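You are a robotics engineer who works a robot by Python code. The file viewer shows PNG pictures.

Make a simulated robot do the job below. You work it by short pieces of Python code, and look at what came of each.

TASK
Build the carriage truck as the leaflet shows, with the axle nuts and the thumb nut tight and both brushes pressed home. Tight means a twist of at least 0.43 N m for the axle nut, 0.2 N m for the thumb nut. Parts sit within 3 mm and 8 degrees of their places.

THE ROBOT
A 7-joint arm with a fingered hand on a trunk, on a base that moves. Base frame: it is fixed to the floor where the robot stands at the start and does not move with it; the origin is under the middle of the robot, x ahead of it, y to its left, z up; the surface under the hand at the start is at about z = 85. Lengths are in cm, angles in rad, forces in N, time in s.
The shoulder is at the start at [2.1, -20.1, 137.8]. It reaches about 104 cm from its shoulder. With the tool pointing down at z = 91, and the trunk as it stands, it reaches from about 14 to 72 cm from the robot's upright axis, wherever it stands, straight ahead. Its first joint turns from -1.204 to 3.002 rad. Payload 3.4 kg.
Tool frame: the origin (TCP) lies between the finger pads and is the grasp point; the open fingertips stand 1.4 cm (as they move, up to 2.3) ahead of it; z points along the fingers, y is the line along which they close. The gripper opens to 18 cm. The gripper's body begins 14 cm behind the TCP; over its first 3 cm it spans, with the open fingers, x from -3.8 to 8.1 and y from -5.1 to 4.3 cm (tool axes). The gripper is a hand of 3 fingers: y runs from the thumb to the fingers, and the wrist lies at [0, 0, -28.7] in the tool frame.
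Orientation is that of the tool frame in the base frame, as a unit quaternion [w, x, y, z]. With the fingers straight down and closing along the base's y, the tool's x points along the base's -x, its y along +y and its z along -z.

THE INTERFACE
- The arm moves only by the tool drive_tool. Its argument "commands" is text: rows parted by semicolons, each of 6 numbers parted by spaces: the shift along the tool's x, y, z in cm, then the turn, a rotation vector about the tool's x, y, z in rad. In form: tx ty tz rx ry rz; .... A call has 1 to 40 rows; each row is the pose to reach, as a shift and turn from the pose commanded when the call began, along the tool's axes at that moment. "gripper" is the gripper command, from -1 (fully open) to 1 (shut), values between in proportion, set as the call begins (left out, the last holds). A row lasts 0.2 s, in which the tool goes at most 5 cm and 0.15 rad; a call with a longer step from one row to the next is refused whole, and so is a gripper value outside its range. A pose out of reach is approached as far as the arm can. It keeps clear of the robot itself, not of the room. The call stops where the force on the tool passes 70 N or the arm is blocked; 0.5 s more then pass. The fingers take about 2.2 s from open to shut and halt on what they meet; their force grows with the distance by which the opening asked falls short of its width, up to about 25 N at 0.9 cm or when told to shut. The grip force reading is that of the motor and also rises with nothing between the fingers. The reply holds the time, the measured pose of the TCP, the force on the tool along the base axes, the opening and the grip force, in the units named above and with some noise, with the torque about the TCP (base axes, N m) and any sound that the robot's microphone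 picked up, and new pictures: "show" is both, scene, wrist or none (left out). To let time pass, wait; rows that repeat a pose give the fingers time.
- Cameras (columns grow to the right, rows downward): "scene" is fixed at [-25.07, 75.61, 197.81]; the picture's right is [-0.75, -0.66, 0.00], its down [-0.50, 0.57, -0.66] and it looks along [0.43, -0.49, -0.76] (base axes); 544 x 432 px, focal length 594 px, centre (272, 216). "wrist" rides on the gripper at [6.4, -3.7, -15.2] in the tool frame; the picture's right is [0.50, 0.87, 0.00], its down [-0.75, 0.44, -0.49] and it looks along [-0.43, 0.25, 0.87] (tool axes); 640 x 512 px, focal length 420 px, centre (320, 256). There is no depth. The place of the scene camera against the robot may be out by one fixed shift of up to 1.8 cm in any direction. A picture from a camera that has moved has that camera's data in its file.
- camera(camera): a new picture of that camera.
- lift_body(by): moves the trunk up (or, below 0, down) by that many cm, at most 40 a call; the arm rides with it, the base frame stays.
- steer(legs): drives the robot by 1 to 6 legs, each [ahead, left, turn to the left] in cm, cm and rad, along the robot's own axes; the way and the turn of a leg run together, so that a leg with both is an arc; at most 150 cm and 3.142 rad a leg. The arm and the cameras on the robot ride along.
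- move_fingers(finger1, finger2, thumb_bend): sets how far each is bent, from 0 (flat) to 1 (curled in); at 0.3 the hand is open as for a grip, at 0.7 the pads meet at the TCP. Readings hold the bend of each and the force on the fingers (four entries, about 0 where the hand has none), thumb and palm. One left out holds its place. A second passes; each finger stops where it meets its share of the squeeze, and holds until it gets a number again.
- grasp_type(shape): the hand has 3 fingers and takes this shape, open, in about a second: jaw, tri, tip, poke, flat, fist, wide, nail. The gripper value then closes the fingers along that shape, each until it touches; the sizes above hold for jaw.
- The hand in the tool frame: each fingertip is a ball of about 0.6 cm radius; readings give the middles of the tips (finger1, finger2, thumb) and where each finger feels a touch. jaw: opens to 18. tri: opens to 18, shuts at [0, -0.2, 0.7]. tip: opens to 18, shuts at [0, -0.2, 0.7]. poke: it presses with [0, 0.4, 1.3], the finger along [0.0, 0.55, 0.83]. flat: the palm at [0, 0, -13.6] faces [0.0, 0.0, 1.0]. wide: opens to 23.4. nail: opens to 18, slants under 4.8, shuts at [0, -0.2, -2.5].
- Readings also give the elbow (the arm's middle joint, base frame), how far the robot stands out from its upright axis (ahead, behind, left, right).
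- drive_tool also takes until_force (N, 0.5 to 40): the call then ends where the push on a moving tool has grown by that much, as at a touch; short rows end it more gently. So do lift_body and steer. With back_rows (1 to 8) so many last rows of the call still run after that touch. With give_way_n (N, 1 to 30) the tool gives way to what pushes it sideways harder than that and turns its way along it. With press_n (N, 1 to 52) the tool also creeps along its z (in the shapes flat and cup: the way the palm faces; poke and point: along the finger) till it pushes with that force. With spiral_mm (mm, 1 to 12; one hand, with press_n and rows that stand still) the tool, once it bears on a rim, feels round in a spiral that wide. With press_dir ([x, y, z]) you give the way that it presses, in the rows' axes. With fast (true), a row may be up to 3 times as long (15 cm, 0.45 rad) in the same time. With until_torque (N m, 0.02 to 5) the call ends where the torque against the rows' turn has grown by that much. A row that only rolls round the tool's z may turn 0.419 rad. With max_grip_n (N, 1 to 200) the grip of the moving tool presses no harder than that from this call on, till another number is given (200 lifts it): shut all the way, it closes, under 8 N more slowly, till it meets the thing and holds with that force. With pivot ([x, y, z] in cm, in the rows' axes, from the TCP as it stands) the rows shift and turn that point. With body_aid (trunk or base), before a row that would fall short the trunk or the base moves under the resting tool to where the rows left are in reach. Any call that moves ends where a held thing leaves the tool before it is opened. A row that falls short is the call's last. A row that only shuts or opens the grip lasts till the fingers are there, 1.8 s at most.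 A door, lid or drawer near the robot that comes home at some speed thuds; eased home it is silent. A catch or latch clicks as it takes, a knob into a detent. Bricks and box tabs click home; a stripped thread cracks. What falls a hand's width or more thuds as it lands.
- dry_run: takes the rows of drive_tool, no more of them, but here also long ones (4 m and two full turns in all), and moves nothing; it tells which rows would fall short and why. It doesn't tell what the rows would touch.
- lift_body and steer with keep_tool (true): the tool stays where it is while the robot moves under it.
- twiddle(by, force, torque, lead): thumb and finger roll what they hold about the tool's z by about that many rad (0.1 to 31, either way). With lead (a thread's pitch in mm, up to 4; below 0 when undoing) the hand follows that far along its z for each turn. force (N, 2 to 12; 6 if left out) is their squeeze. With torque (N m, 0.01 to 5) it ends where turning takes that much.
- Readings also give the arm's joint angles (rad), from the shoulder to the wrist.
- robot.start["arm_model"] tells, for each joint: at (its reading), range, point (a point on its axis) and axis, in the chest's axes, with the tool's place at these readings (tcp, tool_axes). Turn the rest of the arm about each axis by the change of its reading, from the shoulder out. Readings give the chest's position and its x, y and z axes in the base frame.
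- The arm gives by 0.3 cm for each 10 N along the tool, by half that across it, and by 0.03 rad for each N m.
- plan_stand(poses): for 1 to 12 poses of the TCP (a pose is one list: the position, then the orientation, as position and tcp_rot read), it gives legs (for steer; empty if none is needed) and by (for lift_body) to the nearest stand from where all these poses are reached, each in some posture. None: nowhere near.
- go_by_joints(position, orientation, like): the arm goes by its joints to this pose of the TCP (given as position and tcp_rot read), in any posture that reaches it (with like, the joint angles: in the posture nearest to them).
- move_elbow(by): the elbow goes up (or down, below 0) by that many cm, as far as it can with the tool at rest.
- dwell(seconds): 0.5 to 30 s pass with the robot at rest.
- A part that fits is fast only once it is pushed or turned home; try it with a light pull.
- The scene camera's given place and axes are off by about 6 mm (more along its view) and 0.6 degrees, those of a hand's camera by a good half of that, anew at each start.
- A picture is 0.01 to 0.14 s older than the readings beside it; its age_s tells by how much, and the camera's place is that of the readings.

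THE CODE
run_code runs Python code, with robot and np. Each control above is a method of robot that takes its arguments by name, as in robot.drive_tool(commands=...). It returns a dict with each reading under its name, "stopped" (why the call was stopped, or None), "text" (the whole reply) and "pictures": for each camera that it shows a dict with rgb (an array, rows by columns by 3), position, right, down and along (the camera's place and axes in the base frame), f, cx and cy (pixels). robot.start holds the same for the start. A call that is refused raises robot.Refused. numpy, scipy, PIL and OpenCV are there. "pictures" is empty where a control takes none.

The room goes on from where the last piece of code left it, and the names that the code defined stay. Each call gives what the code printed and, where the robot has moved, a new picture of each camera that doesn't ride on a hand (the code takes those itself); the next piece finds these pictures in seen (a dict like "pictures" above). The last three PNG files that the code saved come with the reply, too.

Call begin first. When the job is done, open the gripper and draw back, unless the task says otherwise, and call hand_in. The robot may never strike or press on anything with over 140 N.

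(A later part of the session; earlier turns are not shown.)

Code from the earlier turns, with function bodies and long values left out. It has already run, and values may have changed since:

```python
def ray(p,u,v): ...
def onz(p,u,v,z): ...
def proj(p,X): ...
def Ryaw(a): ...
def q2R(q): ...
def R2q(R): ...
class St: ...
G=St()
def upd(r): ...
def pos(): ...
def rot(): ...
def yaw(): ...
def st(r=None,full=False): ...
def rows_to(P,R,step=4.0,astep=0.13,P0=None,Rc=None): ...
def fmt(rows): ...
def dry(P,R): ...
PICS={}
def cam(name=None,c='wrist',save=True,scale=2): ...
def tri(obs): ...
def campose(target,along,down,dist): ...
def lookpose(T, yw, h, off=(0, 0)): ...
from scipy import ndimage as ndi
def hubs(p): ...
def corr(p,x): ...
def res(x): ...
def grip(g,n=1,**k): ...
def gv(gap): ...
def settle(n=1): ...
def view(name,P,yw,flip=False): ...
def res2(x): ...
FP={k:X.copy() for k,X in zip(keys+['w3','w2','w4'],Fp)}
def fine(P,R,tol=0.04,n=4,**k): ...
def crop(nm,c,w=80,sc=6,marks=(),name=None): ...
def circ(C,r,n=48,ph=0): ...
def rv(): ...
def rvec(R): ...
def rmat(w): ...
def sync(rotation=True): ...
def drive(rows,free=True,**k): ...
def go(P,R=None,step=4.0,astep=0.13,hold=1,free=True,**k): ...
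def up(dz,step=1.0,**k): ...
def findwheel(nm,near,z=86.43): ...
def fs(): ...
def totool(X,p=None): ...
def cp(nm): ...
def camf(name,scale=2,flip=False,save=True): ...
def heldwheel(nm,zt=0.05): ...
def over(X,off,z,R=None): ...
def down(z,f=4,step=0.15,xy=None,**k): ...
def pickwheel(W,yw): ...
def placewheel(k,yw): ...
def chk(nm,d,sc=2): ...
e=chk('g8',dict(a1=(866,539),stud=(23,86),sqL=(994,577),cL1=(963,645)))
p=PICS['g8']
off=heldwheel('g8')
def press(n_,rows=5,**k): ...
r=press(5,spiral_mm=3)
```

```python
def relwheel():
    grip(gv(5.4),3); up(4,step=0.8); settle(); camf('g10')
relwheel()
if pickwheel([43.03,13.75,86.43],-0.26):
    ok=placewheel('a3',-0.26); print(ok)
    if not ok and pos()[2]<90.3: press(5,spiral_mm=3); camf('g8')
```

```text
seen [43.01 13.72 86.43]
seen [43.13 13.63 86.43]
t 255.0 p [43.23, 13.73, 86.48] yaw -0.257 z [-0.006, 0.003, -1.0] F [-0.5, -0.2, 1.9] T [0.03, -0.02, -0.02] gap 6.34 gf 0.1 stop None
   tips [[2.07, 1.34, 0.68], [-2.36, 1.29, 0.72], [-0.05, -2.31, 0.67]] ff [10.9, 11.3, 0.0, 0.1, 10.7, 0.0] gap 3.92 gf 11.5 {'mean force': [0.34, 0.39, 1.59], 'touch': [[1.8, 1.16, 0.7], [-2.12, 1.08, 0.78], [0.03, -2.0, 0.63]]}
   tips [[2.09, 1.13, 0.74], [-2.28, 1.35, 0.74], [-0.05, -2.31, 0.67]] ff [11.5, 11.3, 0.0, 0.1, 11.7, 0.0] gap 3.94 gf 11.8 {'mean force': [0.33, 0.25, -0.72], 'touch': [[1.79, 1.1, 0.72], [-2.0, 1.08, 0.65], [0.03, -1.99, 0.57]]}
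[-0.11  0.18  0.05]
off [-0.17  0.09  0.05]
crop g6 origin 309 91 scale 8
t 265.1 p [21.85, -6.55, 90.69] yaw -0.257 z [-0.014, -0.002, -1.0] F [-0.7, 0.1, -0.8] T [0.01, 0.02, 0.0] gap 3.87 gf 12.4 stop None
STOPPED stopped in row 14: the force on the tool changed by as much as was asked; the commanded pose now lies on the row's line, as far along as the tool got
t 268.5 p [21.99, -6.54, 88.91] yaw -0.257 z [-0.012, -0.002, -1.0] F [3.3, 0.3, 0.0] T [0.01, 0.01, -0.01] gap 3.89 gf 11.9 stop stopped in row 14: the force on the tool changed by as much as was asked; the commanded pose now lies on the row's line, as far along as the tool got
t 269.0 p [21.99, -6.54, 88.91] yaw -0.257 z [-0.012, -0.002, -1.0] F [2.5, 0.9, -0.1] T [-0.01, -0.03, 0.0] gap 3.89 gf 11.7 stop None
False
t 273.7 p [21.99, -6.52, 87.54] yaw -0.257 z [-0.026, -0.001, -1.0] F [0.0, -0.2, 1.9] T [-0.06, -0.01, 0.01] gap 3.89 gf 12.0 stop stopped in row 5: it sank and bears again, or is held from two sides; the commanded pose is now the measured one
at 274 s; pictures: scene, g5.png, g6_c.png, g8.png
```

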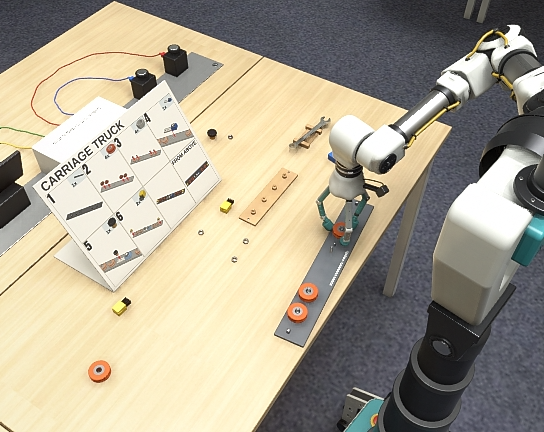

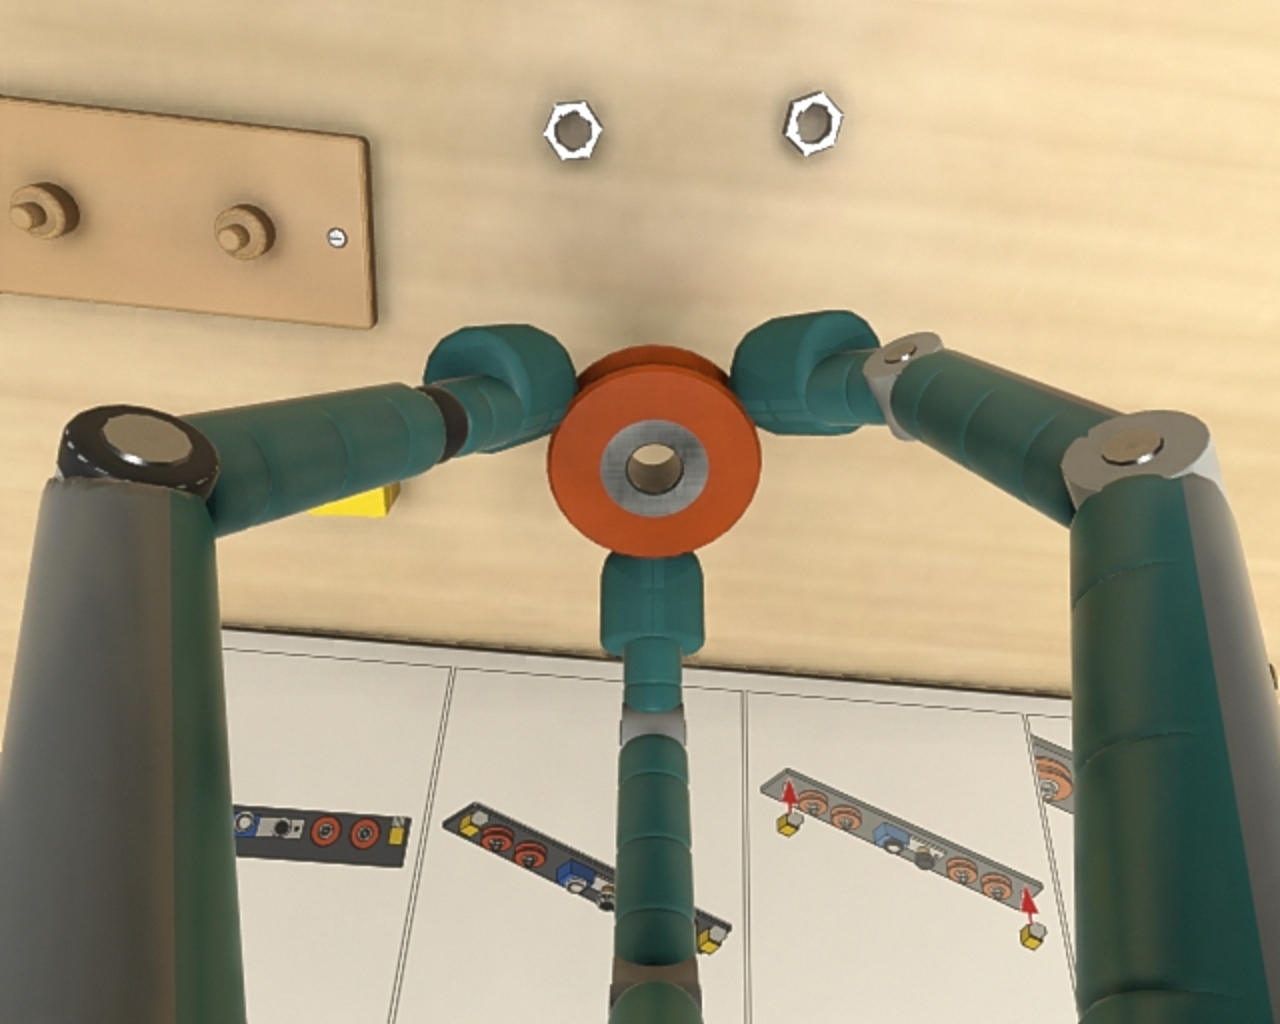

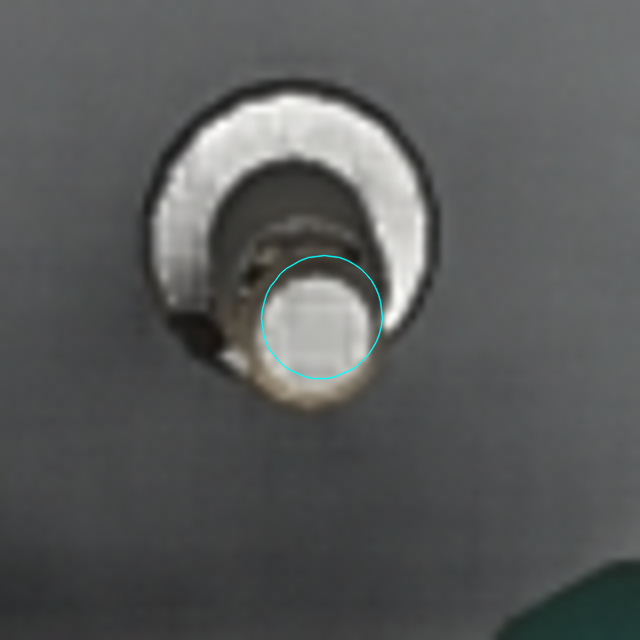

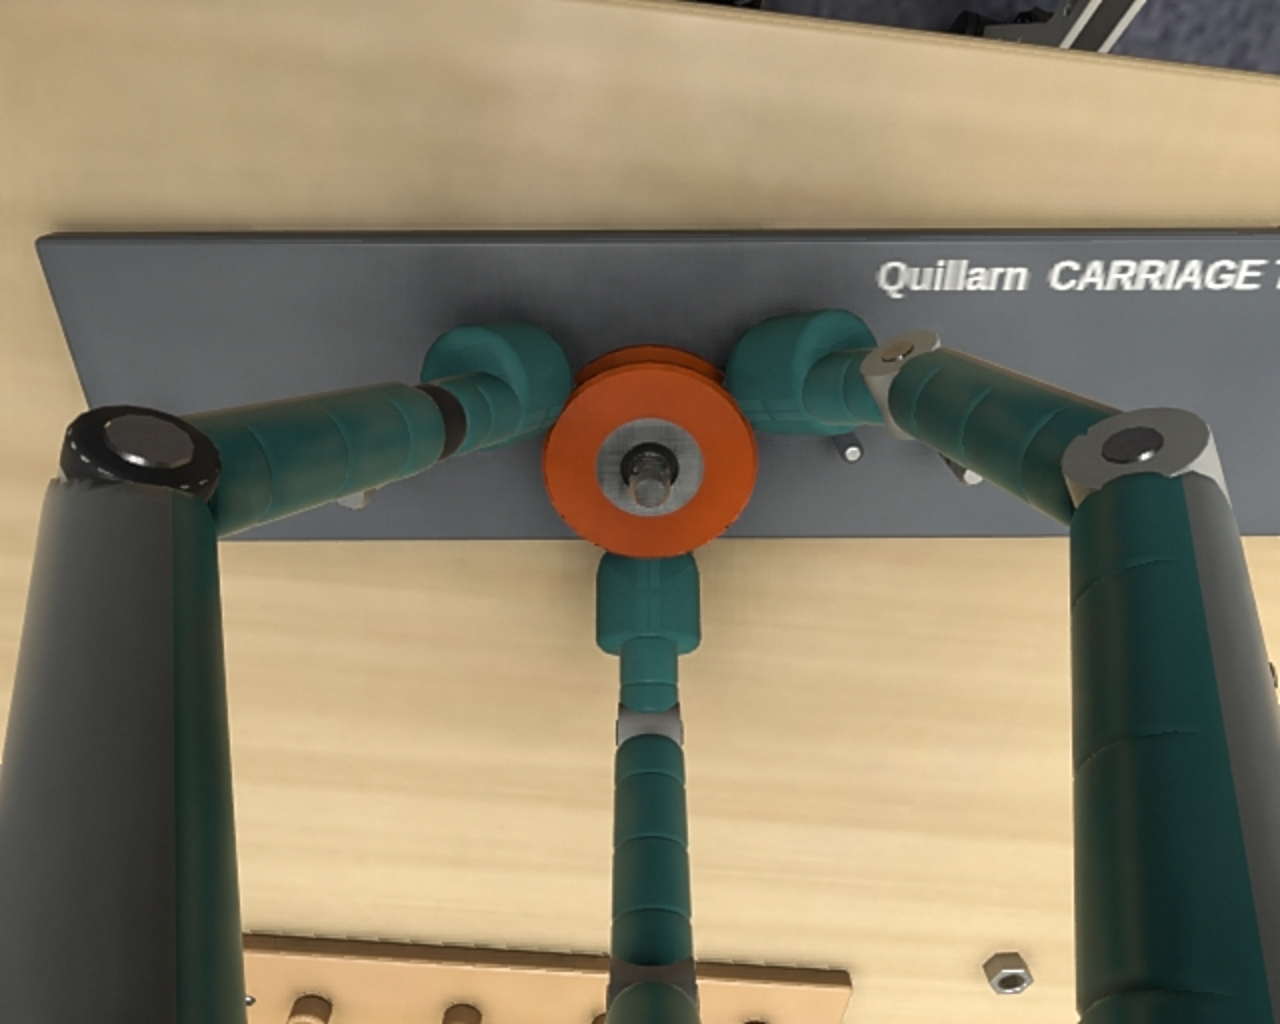

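```python
def drive(rows,free=True,**k):
    rows=[np.array(r,float) for r in rows]
    r=upd(robot.drive_tool(commands=fmt(rows),**k)); l=rows[-1]
    turned=max(np.linalg.norm(x[3:]) for x in rows)>0.002
    if r['stopped'] or any(x in k for x in('press_n','give_way_n','pivot','body_aid')):
        sync()
    else:
        G.cP=G.cP+G.cR@l[:3]; G.cR=G.cR@rmat(l[3:])
        if free and (np.linalg.norm(l[:3])>0.05 or turned):
            e=pos()-G.cP; G.cP=G.cP+e*(0.5 if np.linalg.norm(e)<0.35 else 0.85)
            e=rvec(G.cR.T@rot()); G.cR=G.cR@rmat(e*(0.6 if np.linalg.norm(e)<0.015 else 0.9))
    if 'sound' in r['text'] or 'heard' in r['text']: print('SOUND:',[x for x in r['text'].split('\n') if 'sound' in x or 'heard' in x])
    return r
sync(); relwheel(); up(8,step=2)
go([25,20,104],0.5); go([8,38,104],1.3,gripper=-1); settle(); st(); camf('f0')
```

```text
t 284.2 p [8.08, 38.26, 103.9] yaw 1.297 z [0.006, -0.001, -1.0] F [-0.3, -0.2, 0.5] T [0.04, -0.03, 0.02] gap 18.02 gf 0.1 stop None
at 284 s; pictures: scene, g10.png, f0.png
```

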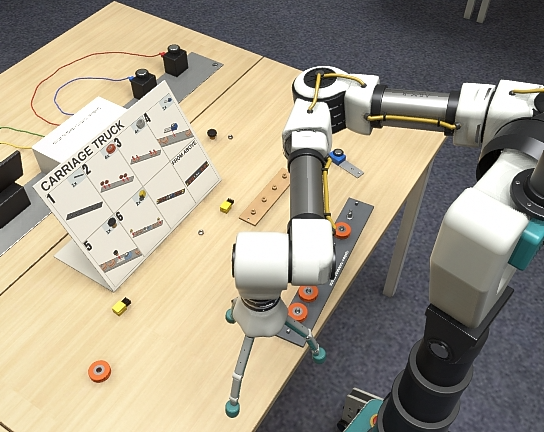

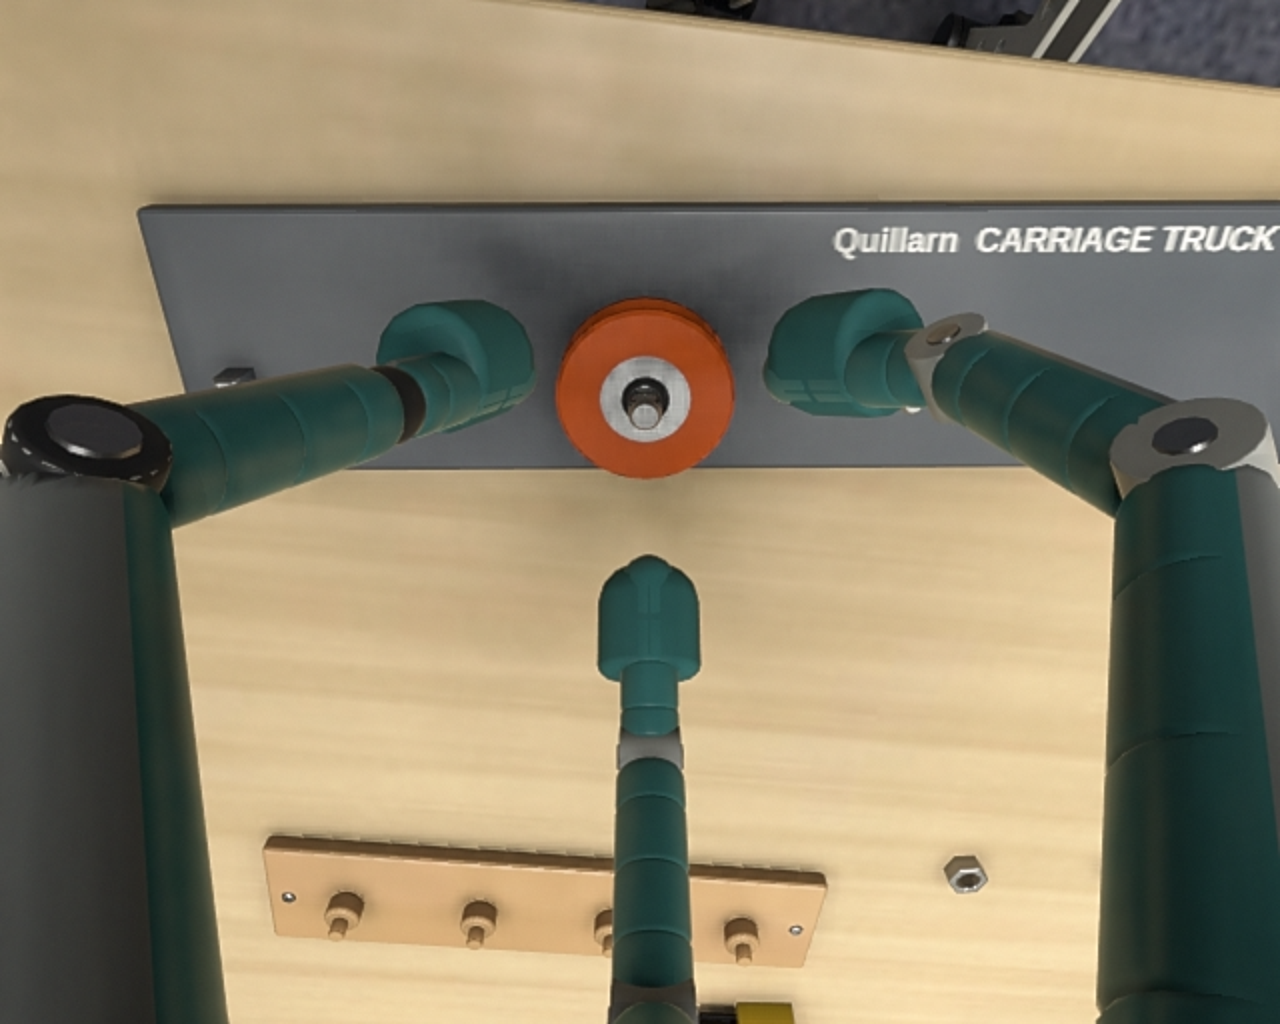

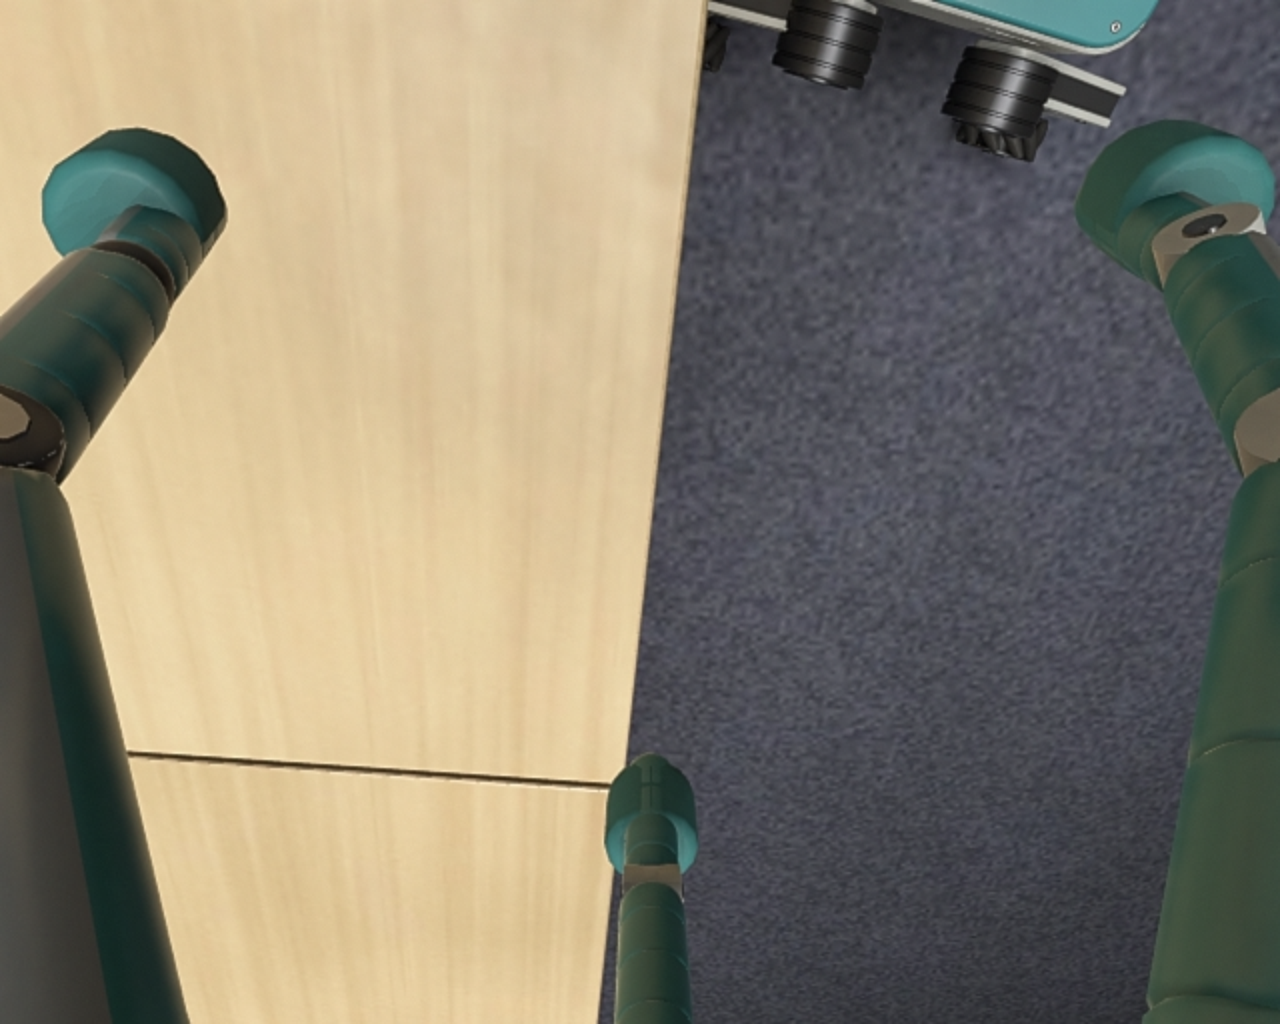

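```python
print(onz(cp('f0'),310,393.5,85))
def calm(maxn=30):
    last=None;c=0
    for i in range(maxn):
        upd(robot.dwell(seconds=0.7)); x=np.array(G.r['chest position'])
        if last is not None and np.linalg.norm(x-last)<0.03: c+=1
        else: c=0
        last=x
        if c>=3: break
    print('calm after',i,G.r['robot x, y, heading'],G.r['chest position']); sync()
go([28,22,104],0.5)
r=upd(robot.steer(legs=[[0,17,0]],until_force=20)); st(); calm()
dry([37.3,56.3,86.6],0.52)
```

```text
[ 2.11 67.91 85.  ]
t 290.6 p [28.08, 38.51, 104.01] yaw 0.497 z [0.004, -0.001, -1.0] F [0.2, -0.9, 0.0] T [0.02, 0.03, 0.01] gap 18.02 gf 0.0 stop None
calm after 3 [-15.14, 28.67, -0.005] [-14.58, 28.63, 138.15]
every row is in reach
fingertips at the last pose, as now bent (base frame): [[27.7, 56.3, 85.9], [42.2, 64.7, 86.0], [42.2, 47.9, 86.0]]
at 293 s; pictures: scene
```

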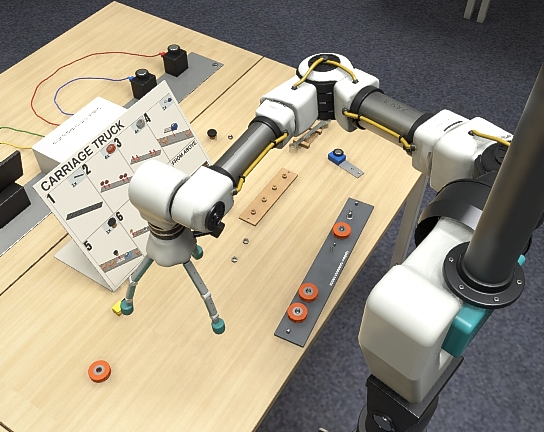

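```python
go([36,52,96],0.52,gripper=gv(6.3)); settle(); camf('g2',save=False); W=findwheel('g2',np.array([37.3,56.3,86.4])); print(W)
ok=pickwheel(W,0.52); print(ok,G.r['joint angles'])
if ok:
    go([30,35,95],0.52); go([30,10,95],0.52); dry([FP['a4'][0],FP['a4'][1],88],0.52)
    go([FP['a4'][0]+3.5,FP['a4'][1],93.5],0.52); go([FP['a4'][0]+3.5,FP['a4'][1]+1,91.2],0.52,step=1); settle(); camf('g6'); st()
    crop('g6',FP['a4'],w=40,sc=8,marks=[circ(FP['a4'],0.32)])
```

```text
[37.22 55.31 86.43]
seen [37.24 55.29 86.43]
seen [37.26 55.29 86.43]
t 301.6 p [37.27, 55.21, 86.7] yaw 0.514 z [-0.002, 0.001, -1.0] F [-0.5, -0.2, 0.4] T [0.01, 0.01, -0.03] gap 6.36 gf 0.1 stop None
   tips [[2.1, 1.21, 0.71], [-2.23, 1.23, 0.73], [-0.03, -2.44, 0.68]] ff [10.6, 10.5, 0.0, 0.1, 10.8, 0.0] gap 3.91 gf 11.4 {'mean force': [0.04, -0.07, 0.15], 'touch': [[1.81, 0.95, 0.68], [-1.87, 1.18, 0.8], [-0.04, -2.14, 0.73]]}
   tips [[2.14, 1.31, 0.7], [-2.23, 1.23, 0.73], [-0.03, -2.44, 0.68]] ff [10.7, 11.0, 0.0, 0.0, 10.3, 0.0] gap 3.9 gf 11.9 {'mean force': [0.35, 0.23, -0.37], 'touch': [[1.8, 1.07, 0.72], [-1.91, 1.05, 0.74], [0.07, -2.12, 0.71]]}
[0.01 0.04 0.05]
True [1.304, -0.265, -1.679, 1.126, 1.349, -1.426, -0.665]
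every row is in reach
fingertips at the last pose, as now bent (base frame): [[21.4, -12.3, 87.3], [25.1, -10.0, 87.4], [25.0, -14.3, 87.4]]
t 314.4 p [27.15, -11.07, 91.05] yaw 0.524 z [0.005, 0.003, -1.0] F [-0.8, -0.3, -0.6] T [0.02, 0.0, 0.02] gap 3.91 gf 11.7 stop None
crop g6 origin 344 109 scale 8
at 314 s; pictures: scene, g5.png, g6.png, g6_c.png
```

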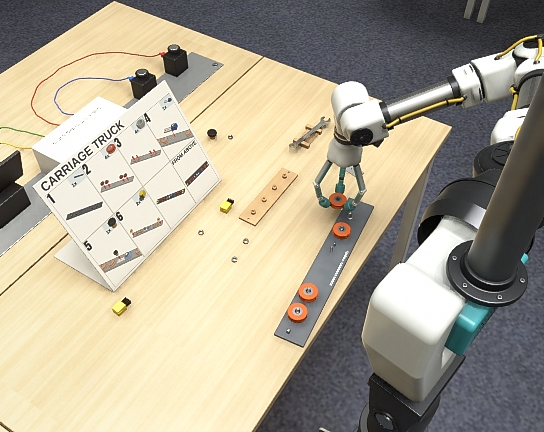

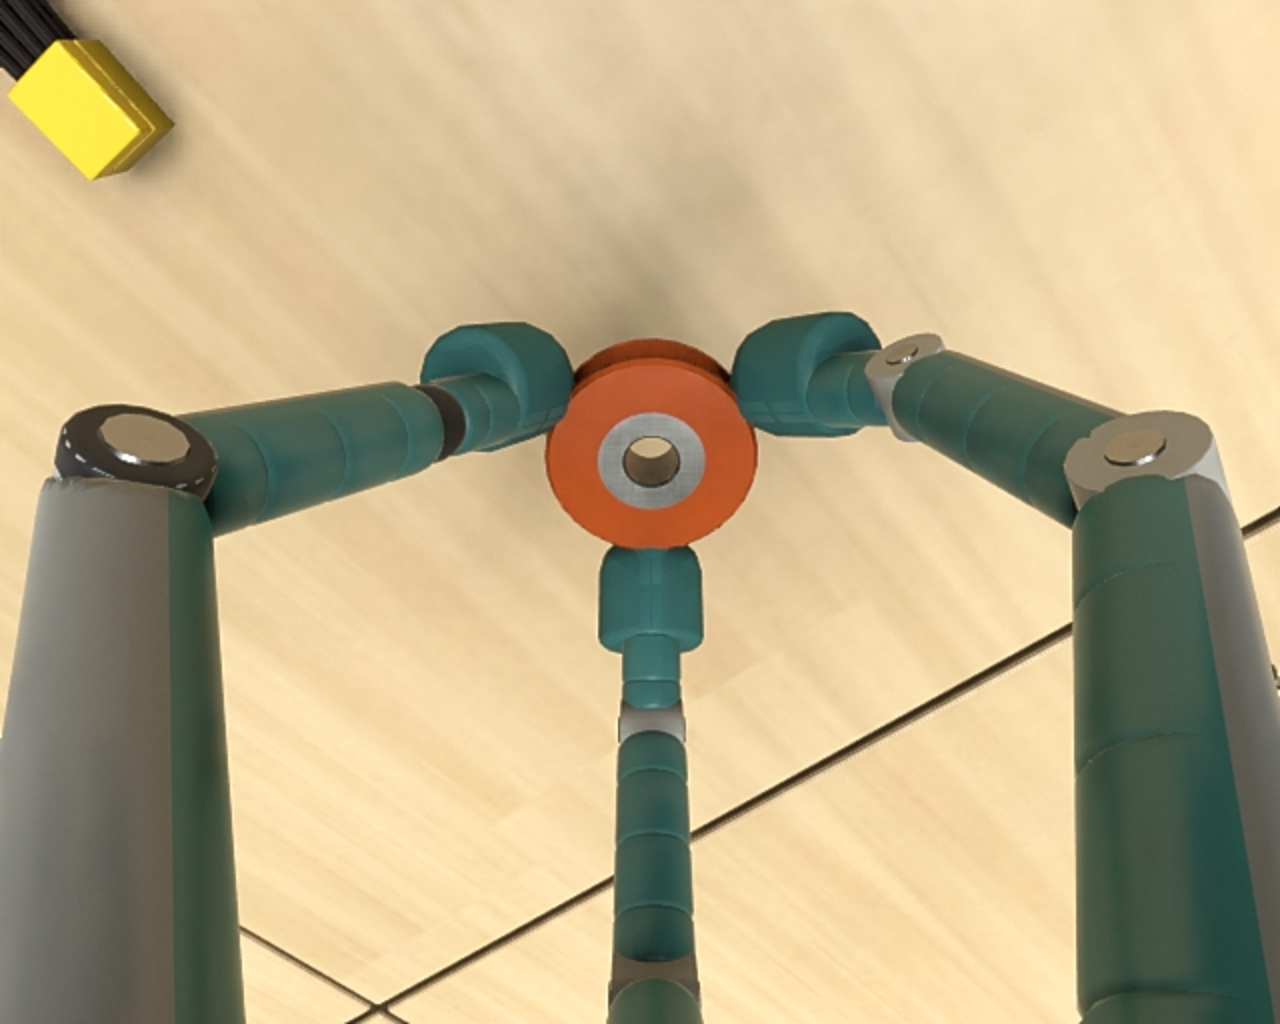

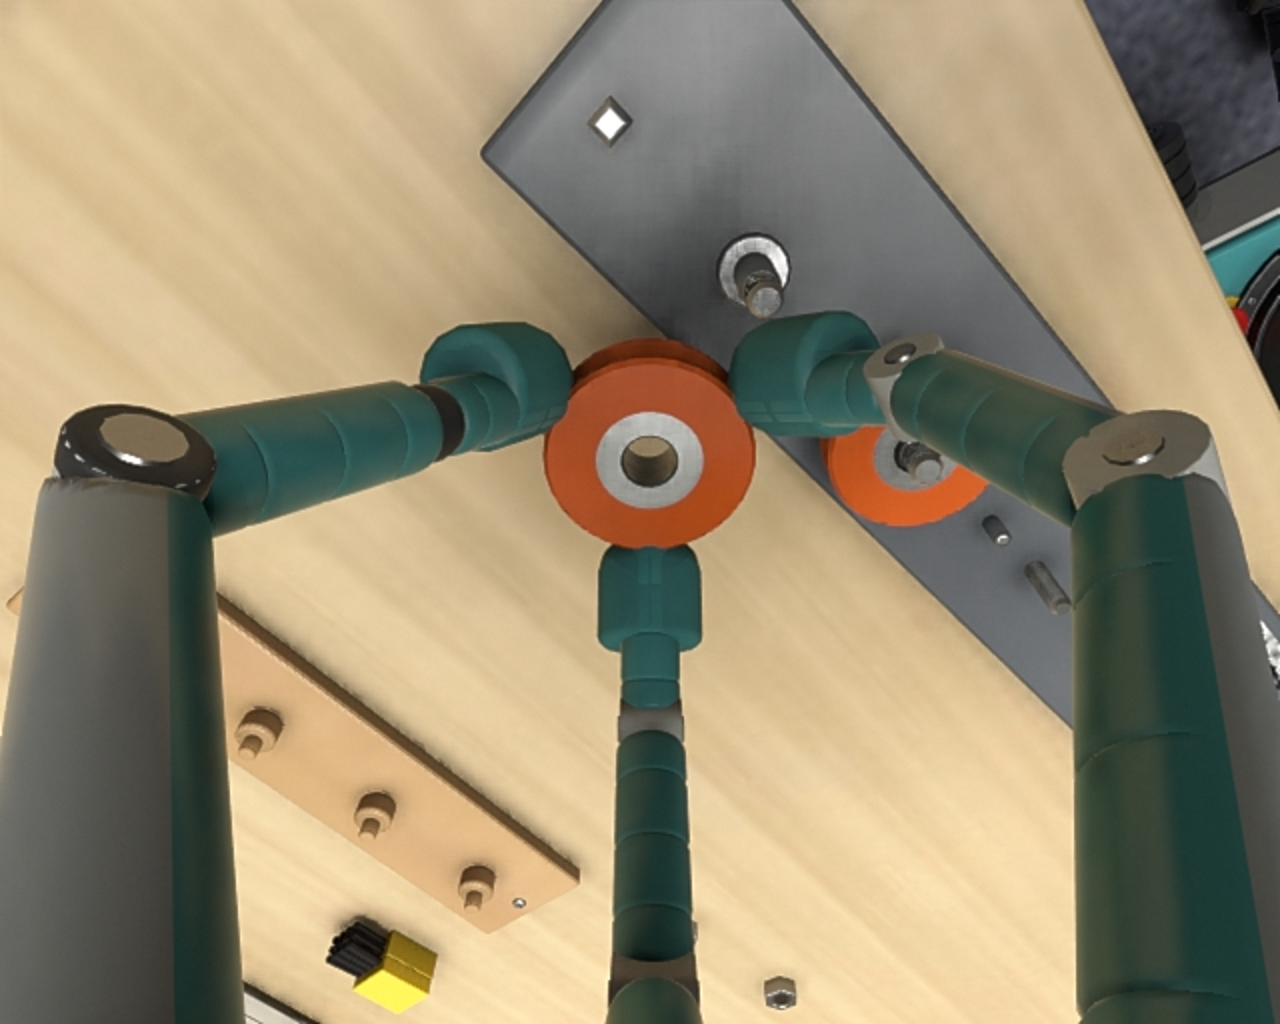

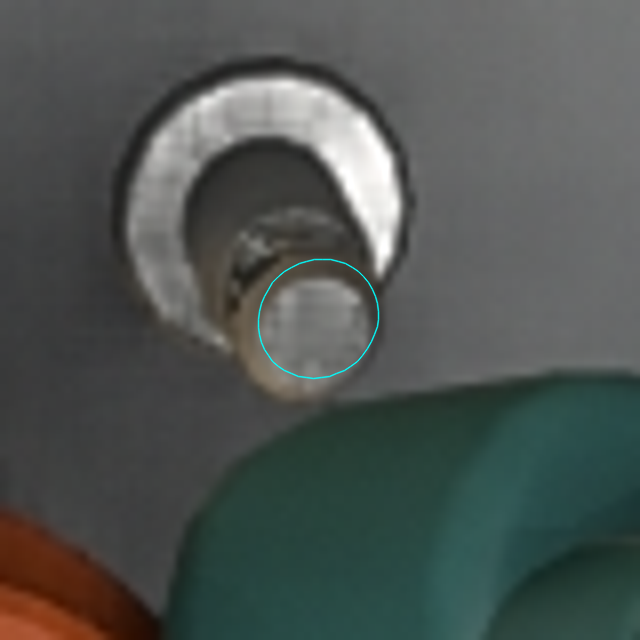

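```python
A_=onz(cp('g6'),344+314/8,109+333/8,FP['a4'][2]); off=heldwheel('g6'); print(A_,off)
go(over(A_,off,90.6),step=1.5); settle(); st()
down(87.2,f=4); settle(); st()
if 88<pos()[2]<90.3: press(5,spiral_mm=3)
camf('g8')
if pos()[2]<88: relwheel()
```

```text
[ 23.74 -11.98  88.47] [ 0.   -0.    0.05]
t 316.0 p [23.75, -11.89, 90.82] yaw 0.524 z [0.005, 0.003, -1.0] F [0.3, -0.9, -1.0] T [0.0, -0.01, -0.01] gap 3.91 gf 12.2 stop None
STOPPED stopped in row 15: the force on the tool changed by as much as was asked; the commanded pose now lies on the row's line, as far along as the tool got
t 319.4 p [23.83, -12.03, 89.03] yaw 0.526 z [0.003, 0.003, -1.0] F [-0.8, -0.3, -0.2] T [0.01, 0.05, 0.02] gap 3.91 gf 12.2 stop stopped in row 15: the force on the tool changed by as much as was asked; the commanded pose now lies on the row's line, as far along as the tool got
t 319.9 p [23.85, -12.04, 89.07] yaw 0.526 z [0.003, 0.003, -1.0] F [-2.0, -0.5, -0.9] T [-0.02, 0.05, 0.0] gap 3.91 gf 12.0 stop None
t 323.9 p [23.74, -12.18, 87.7] yaw 0.522 z [0.006, 0.002, -1.0] F [-1.3, 0.0, 2.7] T [0.03, 0.03, -0.01] gap 3.93 gf 11.5 stop stopped in row 5: it sank and bears again, or is held from two sides; the commanded pose is now the measured one
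at 328 s; pictures: scene, g8.png, g10.png
```

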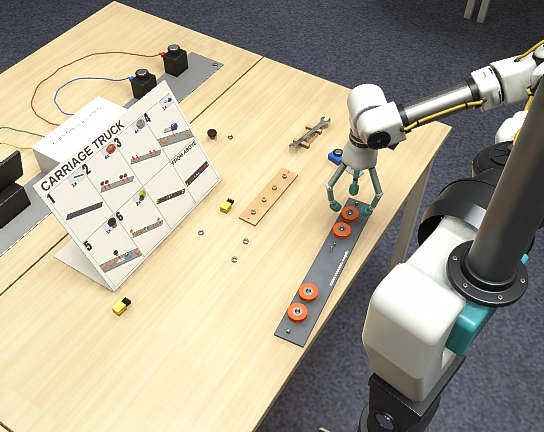

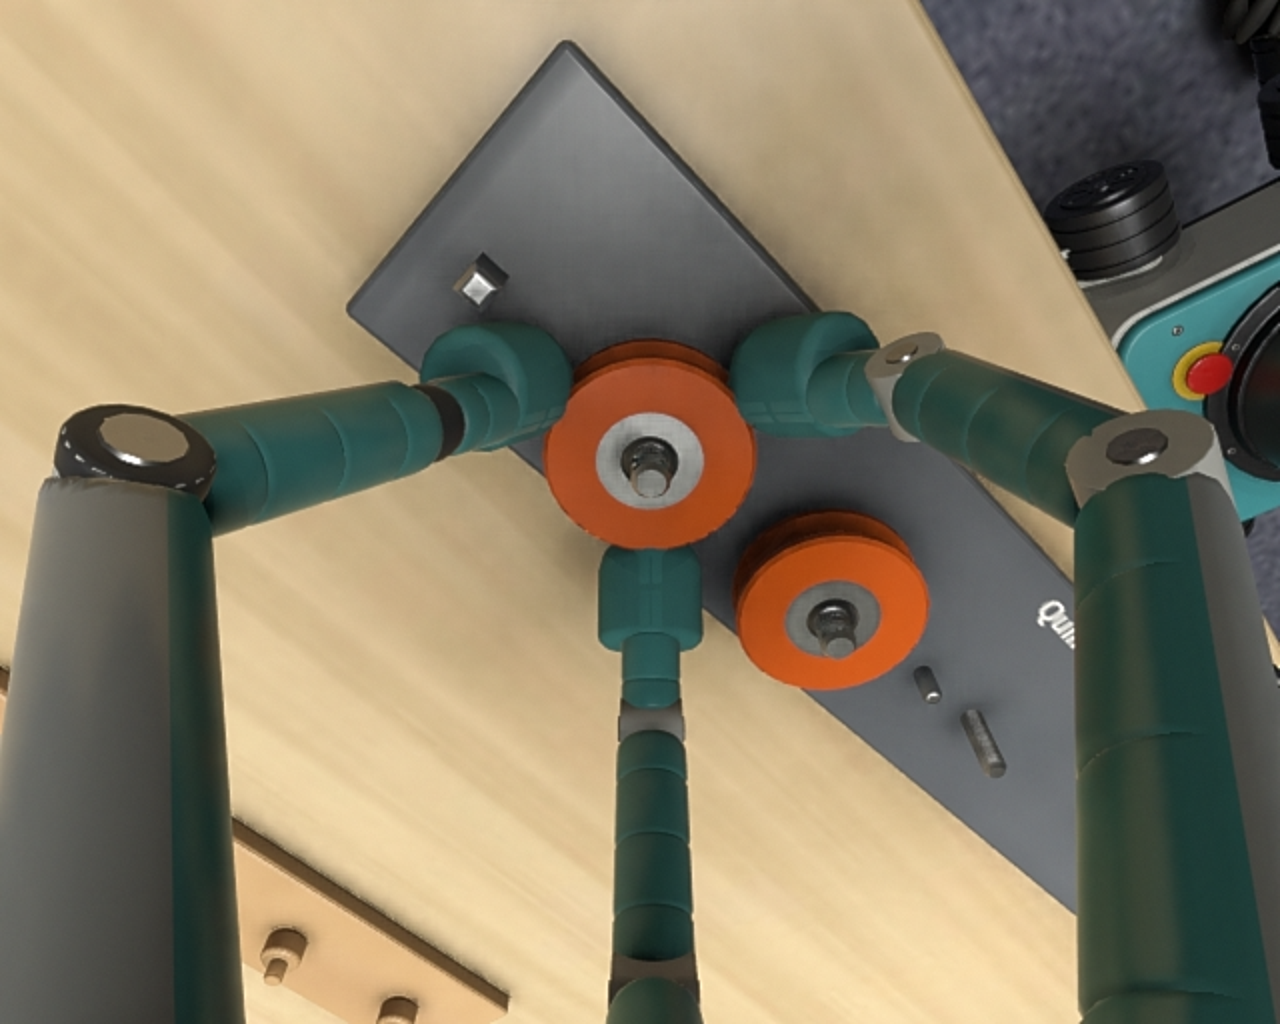

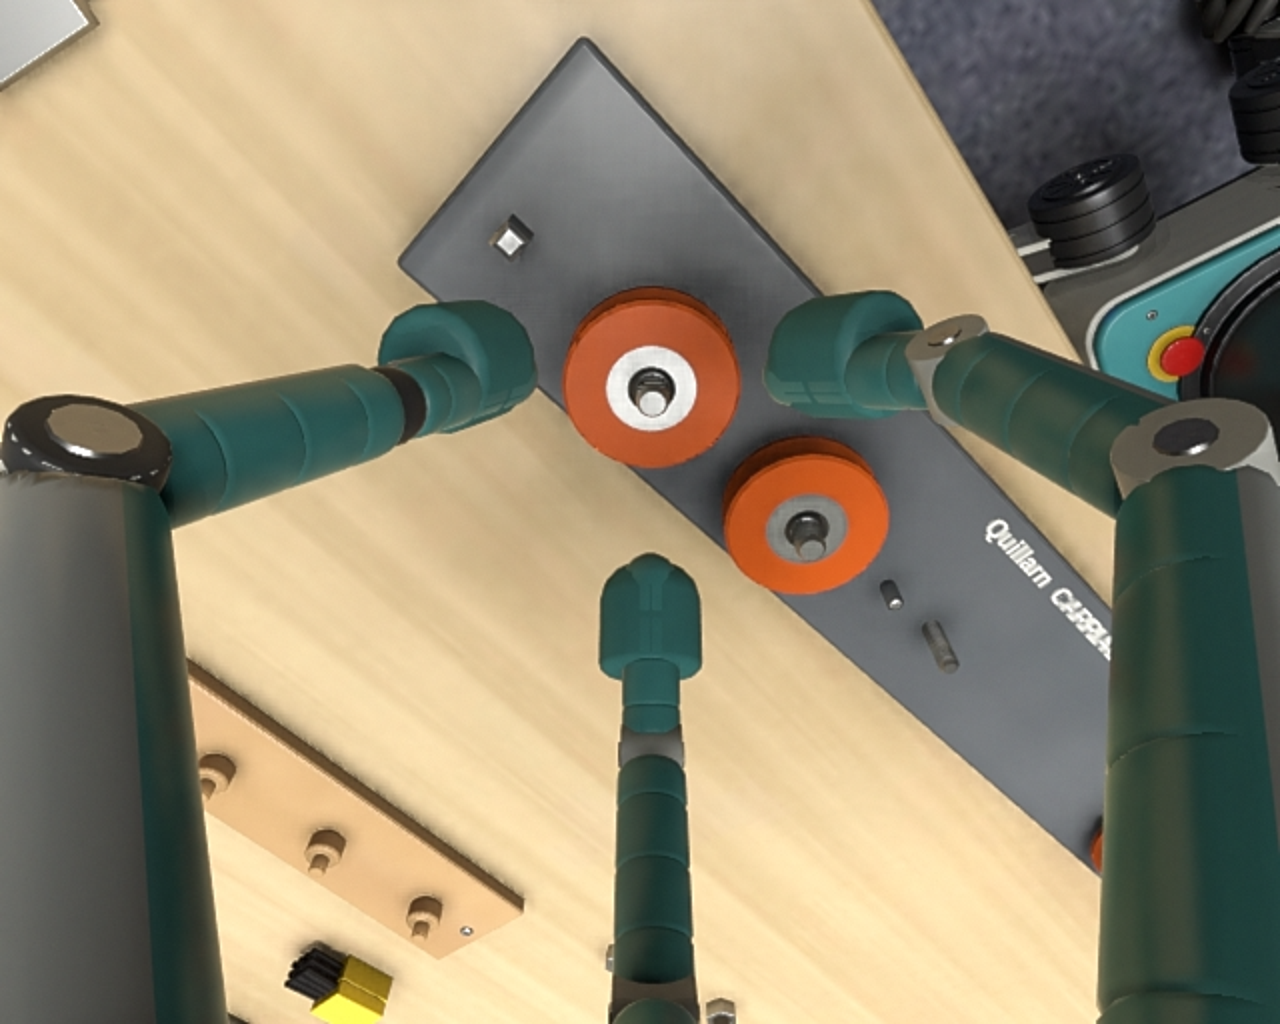

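```python
up(5,step=2); go([36,10,96],0.0)
upd(robot.grasp_type(shape='nail')); grip(gv(4.5),2); fs()
go([38.1,10.8,88],0.0); settle(); st(); camf('n0')
def edgemap(p,s=0.7):
    g=ndi.gaussian_filter(p['rgb'].astype(float),(s,s,0)); gx=np.gradient(g,axis=1); gy=np.gradient(g,axis=0); return gx,gy
def projN(p,X):
    d=np.asarray(X)-p['position']; z=d@p['along']; return np.stack([p['cx']+p['f']*(d@p['right'])/z,p['cy']+p['f']*(d@p['down'])/z],-1)
def edgescore(E,p,X,T):
    a=projN(p,X); b=projN(p,X+0.01*T); t=b-a; t/=np.linalg.norm(t,axis=-1,keepdims=True)
    s=0
    for c in range(3):
        gx=ndi.map_coordinates(E[0][...,c],[a[:,1]-.5,a[:,0]-.5],order=1); gy=ndi.map_coordinates(E[1][...,c],[a[:,1]-.5,a[:,0]-.5],order=1)
        s=s+(gx*t[:,1]-gy*t[:,0])**2
    return np.mean(s**0.25)
def polypts(V,m=8):
    V=np.array(V); X=[];T=[]
    for i in range(len(V)):
        a,b=V[i],V[(i+1)%len(V)]
        for t in np.linspace(.12,.88,m): X.append(a+(b-a)*t); T.append((b-a)/np.linalg.norm(b-a))
    return np.array(X),np.array(T)
from scipy.optimize import minimize
RH=0.65/np.cos(np.pi/6)
def nutmodel(c,th,ax=None):
    X1,T1=polypts(circ(c,RH,6,th+np.pi/6)); X2,T2=polypts(circ(c,0.4,24),1); return np.vstack([X1,X2]),np.vstack([T1,T2])
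def fitnut(nm,c,rng=0.3,p=None):
    # th = heading of a flat's normal
    p=p or cp(nm); E=edgemap(PICS[nm]); c=np.array(c,float); best=[]
    f=lambda x:-edgescore(E,p,*nutmodel([x[0],x[1],c[2]],x[2]))
    for dx in np.arange(-rng,rng+.01,0.06):
        for dy in np.arange(-rng,rng+.01,0.06):
            for th in np.arange(0,np.pi/3,np.pi/18): x=[c[0]+dx,c[1]+dy,th]; best.append((f(x),x))
    best.sort(key=lambda t:t[0]); R_=[minimize(f,b[1],method='Nelder-Mead',options=dict(xatol=.003,fatol=1e-4,initial_simplex=np.array(b[1])+np.vstack([np.zeros(3),np.diag([.03,.03,.06])]))) for b in best[:4]]
    r=min(R_,key=lambda r:r.fun); return np.array([r.x[0],r.x[1],c[2]]),r.x[2]%(np.pi/3),-r.fun
c,th,sc=fitnut('n0',[38.1,10.7,85.72]); print(c,np.degrees(th),sc)
crop('n0',c,w=30,sc=12,marks=[circ(c,RH,6,th+np.pi/6),circ(c,0.4),circ(c-[0,0,.67],RH,6,th+np.pi/6)])
```

```text
tips [[2.48, 1.37, -2.49], [-2.51, 1.39, -2.47], [0.01, -2.9, -2.53]] ff [0.1, 0.1, 0.0, 0.0, 0.0, 0.0] gap 4.47 gf 0.2 {'mean force': [0.0, 0.05, 0.07]}
t 336.0 p [37.87, 10.8, 88.06] yaw 0.004 z [0.004, -0.002, -1.0] F [-0.2, -0.3, -0.9] T [0.01, -0.01, -0.01] gap 4.49 gf 0.0 stop None
[38.16 10.59 85.72] 18.993893740396203 6.342869409382108
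crop n0 origin 287 181 scale 12
at 336 s; pictures: scene, n0.png, n0_c.png
```

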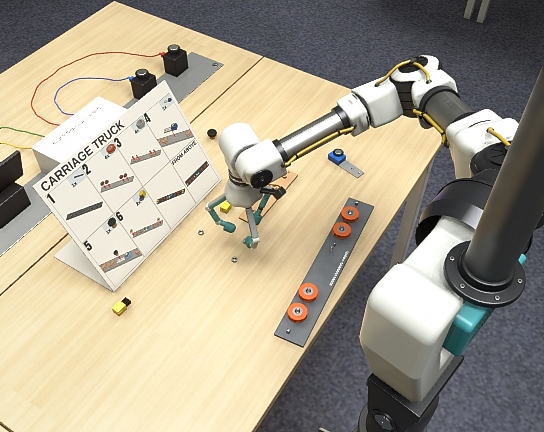

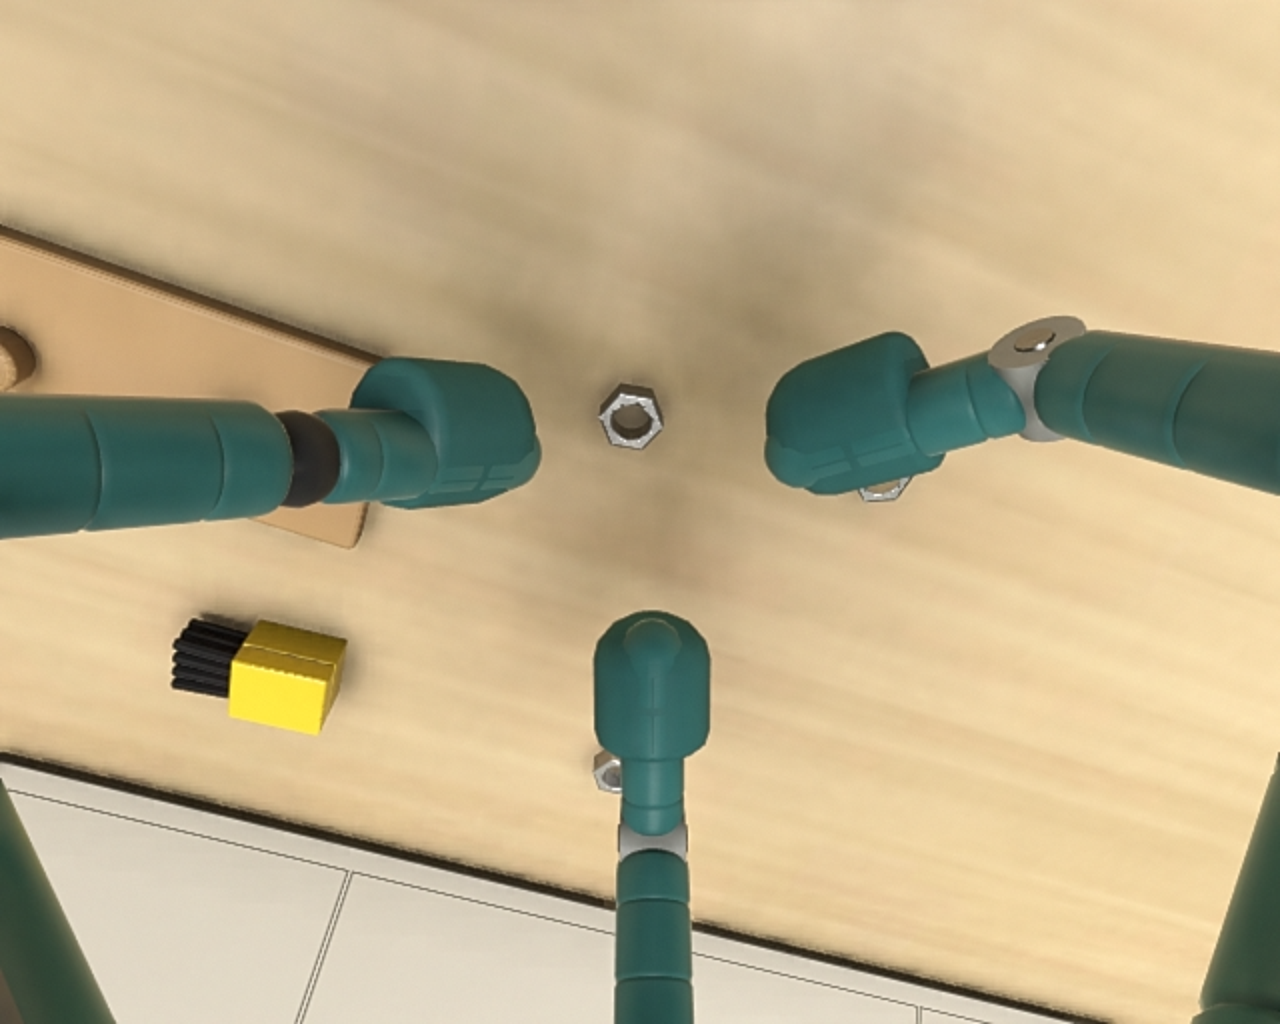

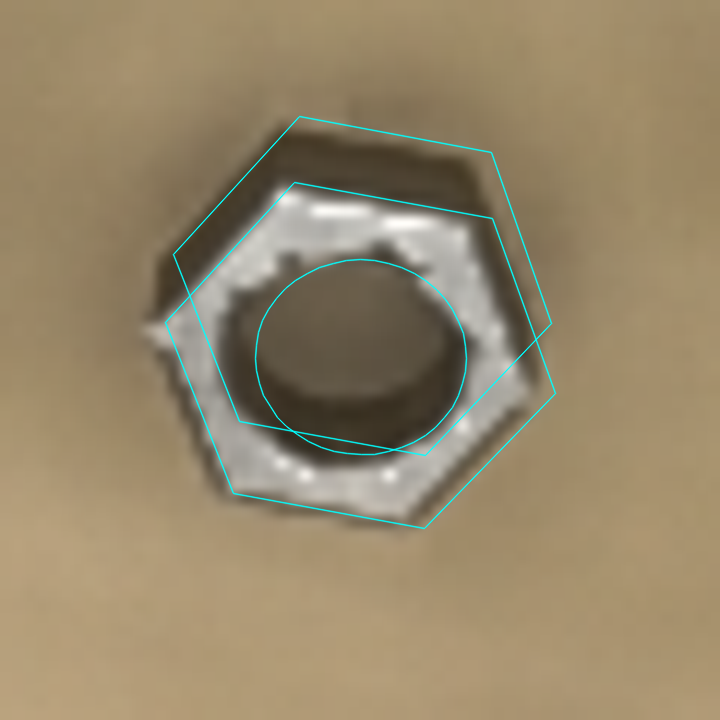

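```python
def nutmodel(c,th,ax=None):
    X1,T1=polypts(circ(c,RH*0.975,6,th+np.pi/6)); X2,T2=polypts(circ(c,0.45,36),1); return np.vstack([X1,X2]),np.vstack([T1,T2])
def shownut(nm,c,th,name=None): crop(nm,c,w=40,sc=9,marks=[circ(c,RH,6,th+np.pi/6),circ(c,0.45)],name=name)
c,th,sc=fitnut('n0',[38.1,10.7,85.72]); print(c,np.degrees(th),sc)
def nutyaw(th,pref=0):
    y=th-np.pi/6; return y+np.round((pref-y)/(np.pi/3))*np.pi/3
yw=nutyaw(th); grip(gv(2.6),2); fs()
go([c[0],c[1],84.6],yw,step=1); settle(); st(); camf('n1'); c,th,sc=fitnut('n1',c); print(c,np.degrees(th),sc); shownut('n1',c,th)
```

```text
[38.18 10.53 85.72] 19.803546749574974 7.488022191098646
   tips [[1.62, 0.94, -2.52], [-1.58, 0.96, -2.48], [-0.03, -2.01, -2.52]] ff [0.0, 0.0, 0.1, 0.1, 0.0, 0.1] gap 2.63 gf 0.1 {'mean force': [0.21, -0.07, 0.15]}
t 339.2 p [38.25, 10.53, 84.5] yaw -0.178 z [0.003, 0.006, -1.0] F [-0.5, 0.2, -0.5] T [-0.04, 0.01, 0.01] gap 2.66 gf 0.1 stop None
[38.15 10.52 85.72] 19.55885140093827 5.671628706481294
crop n1 origin 286 204 scale 9
at 339 s; pictures: scene, n1.png, n1_c.png
```

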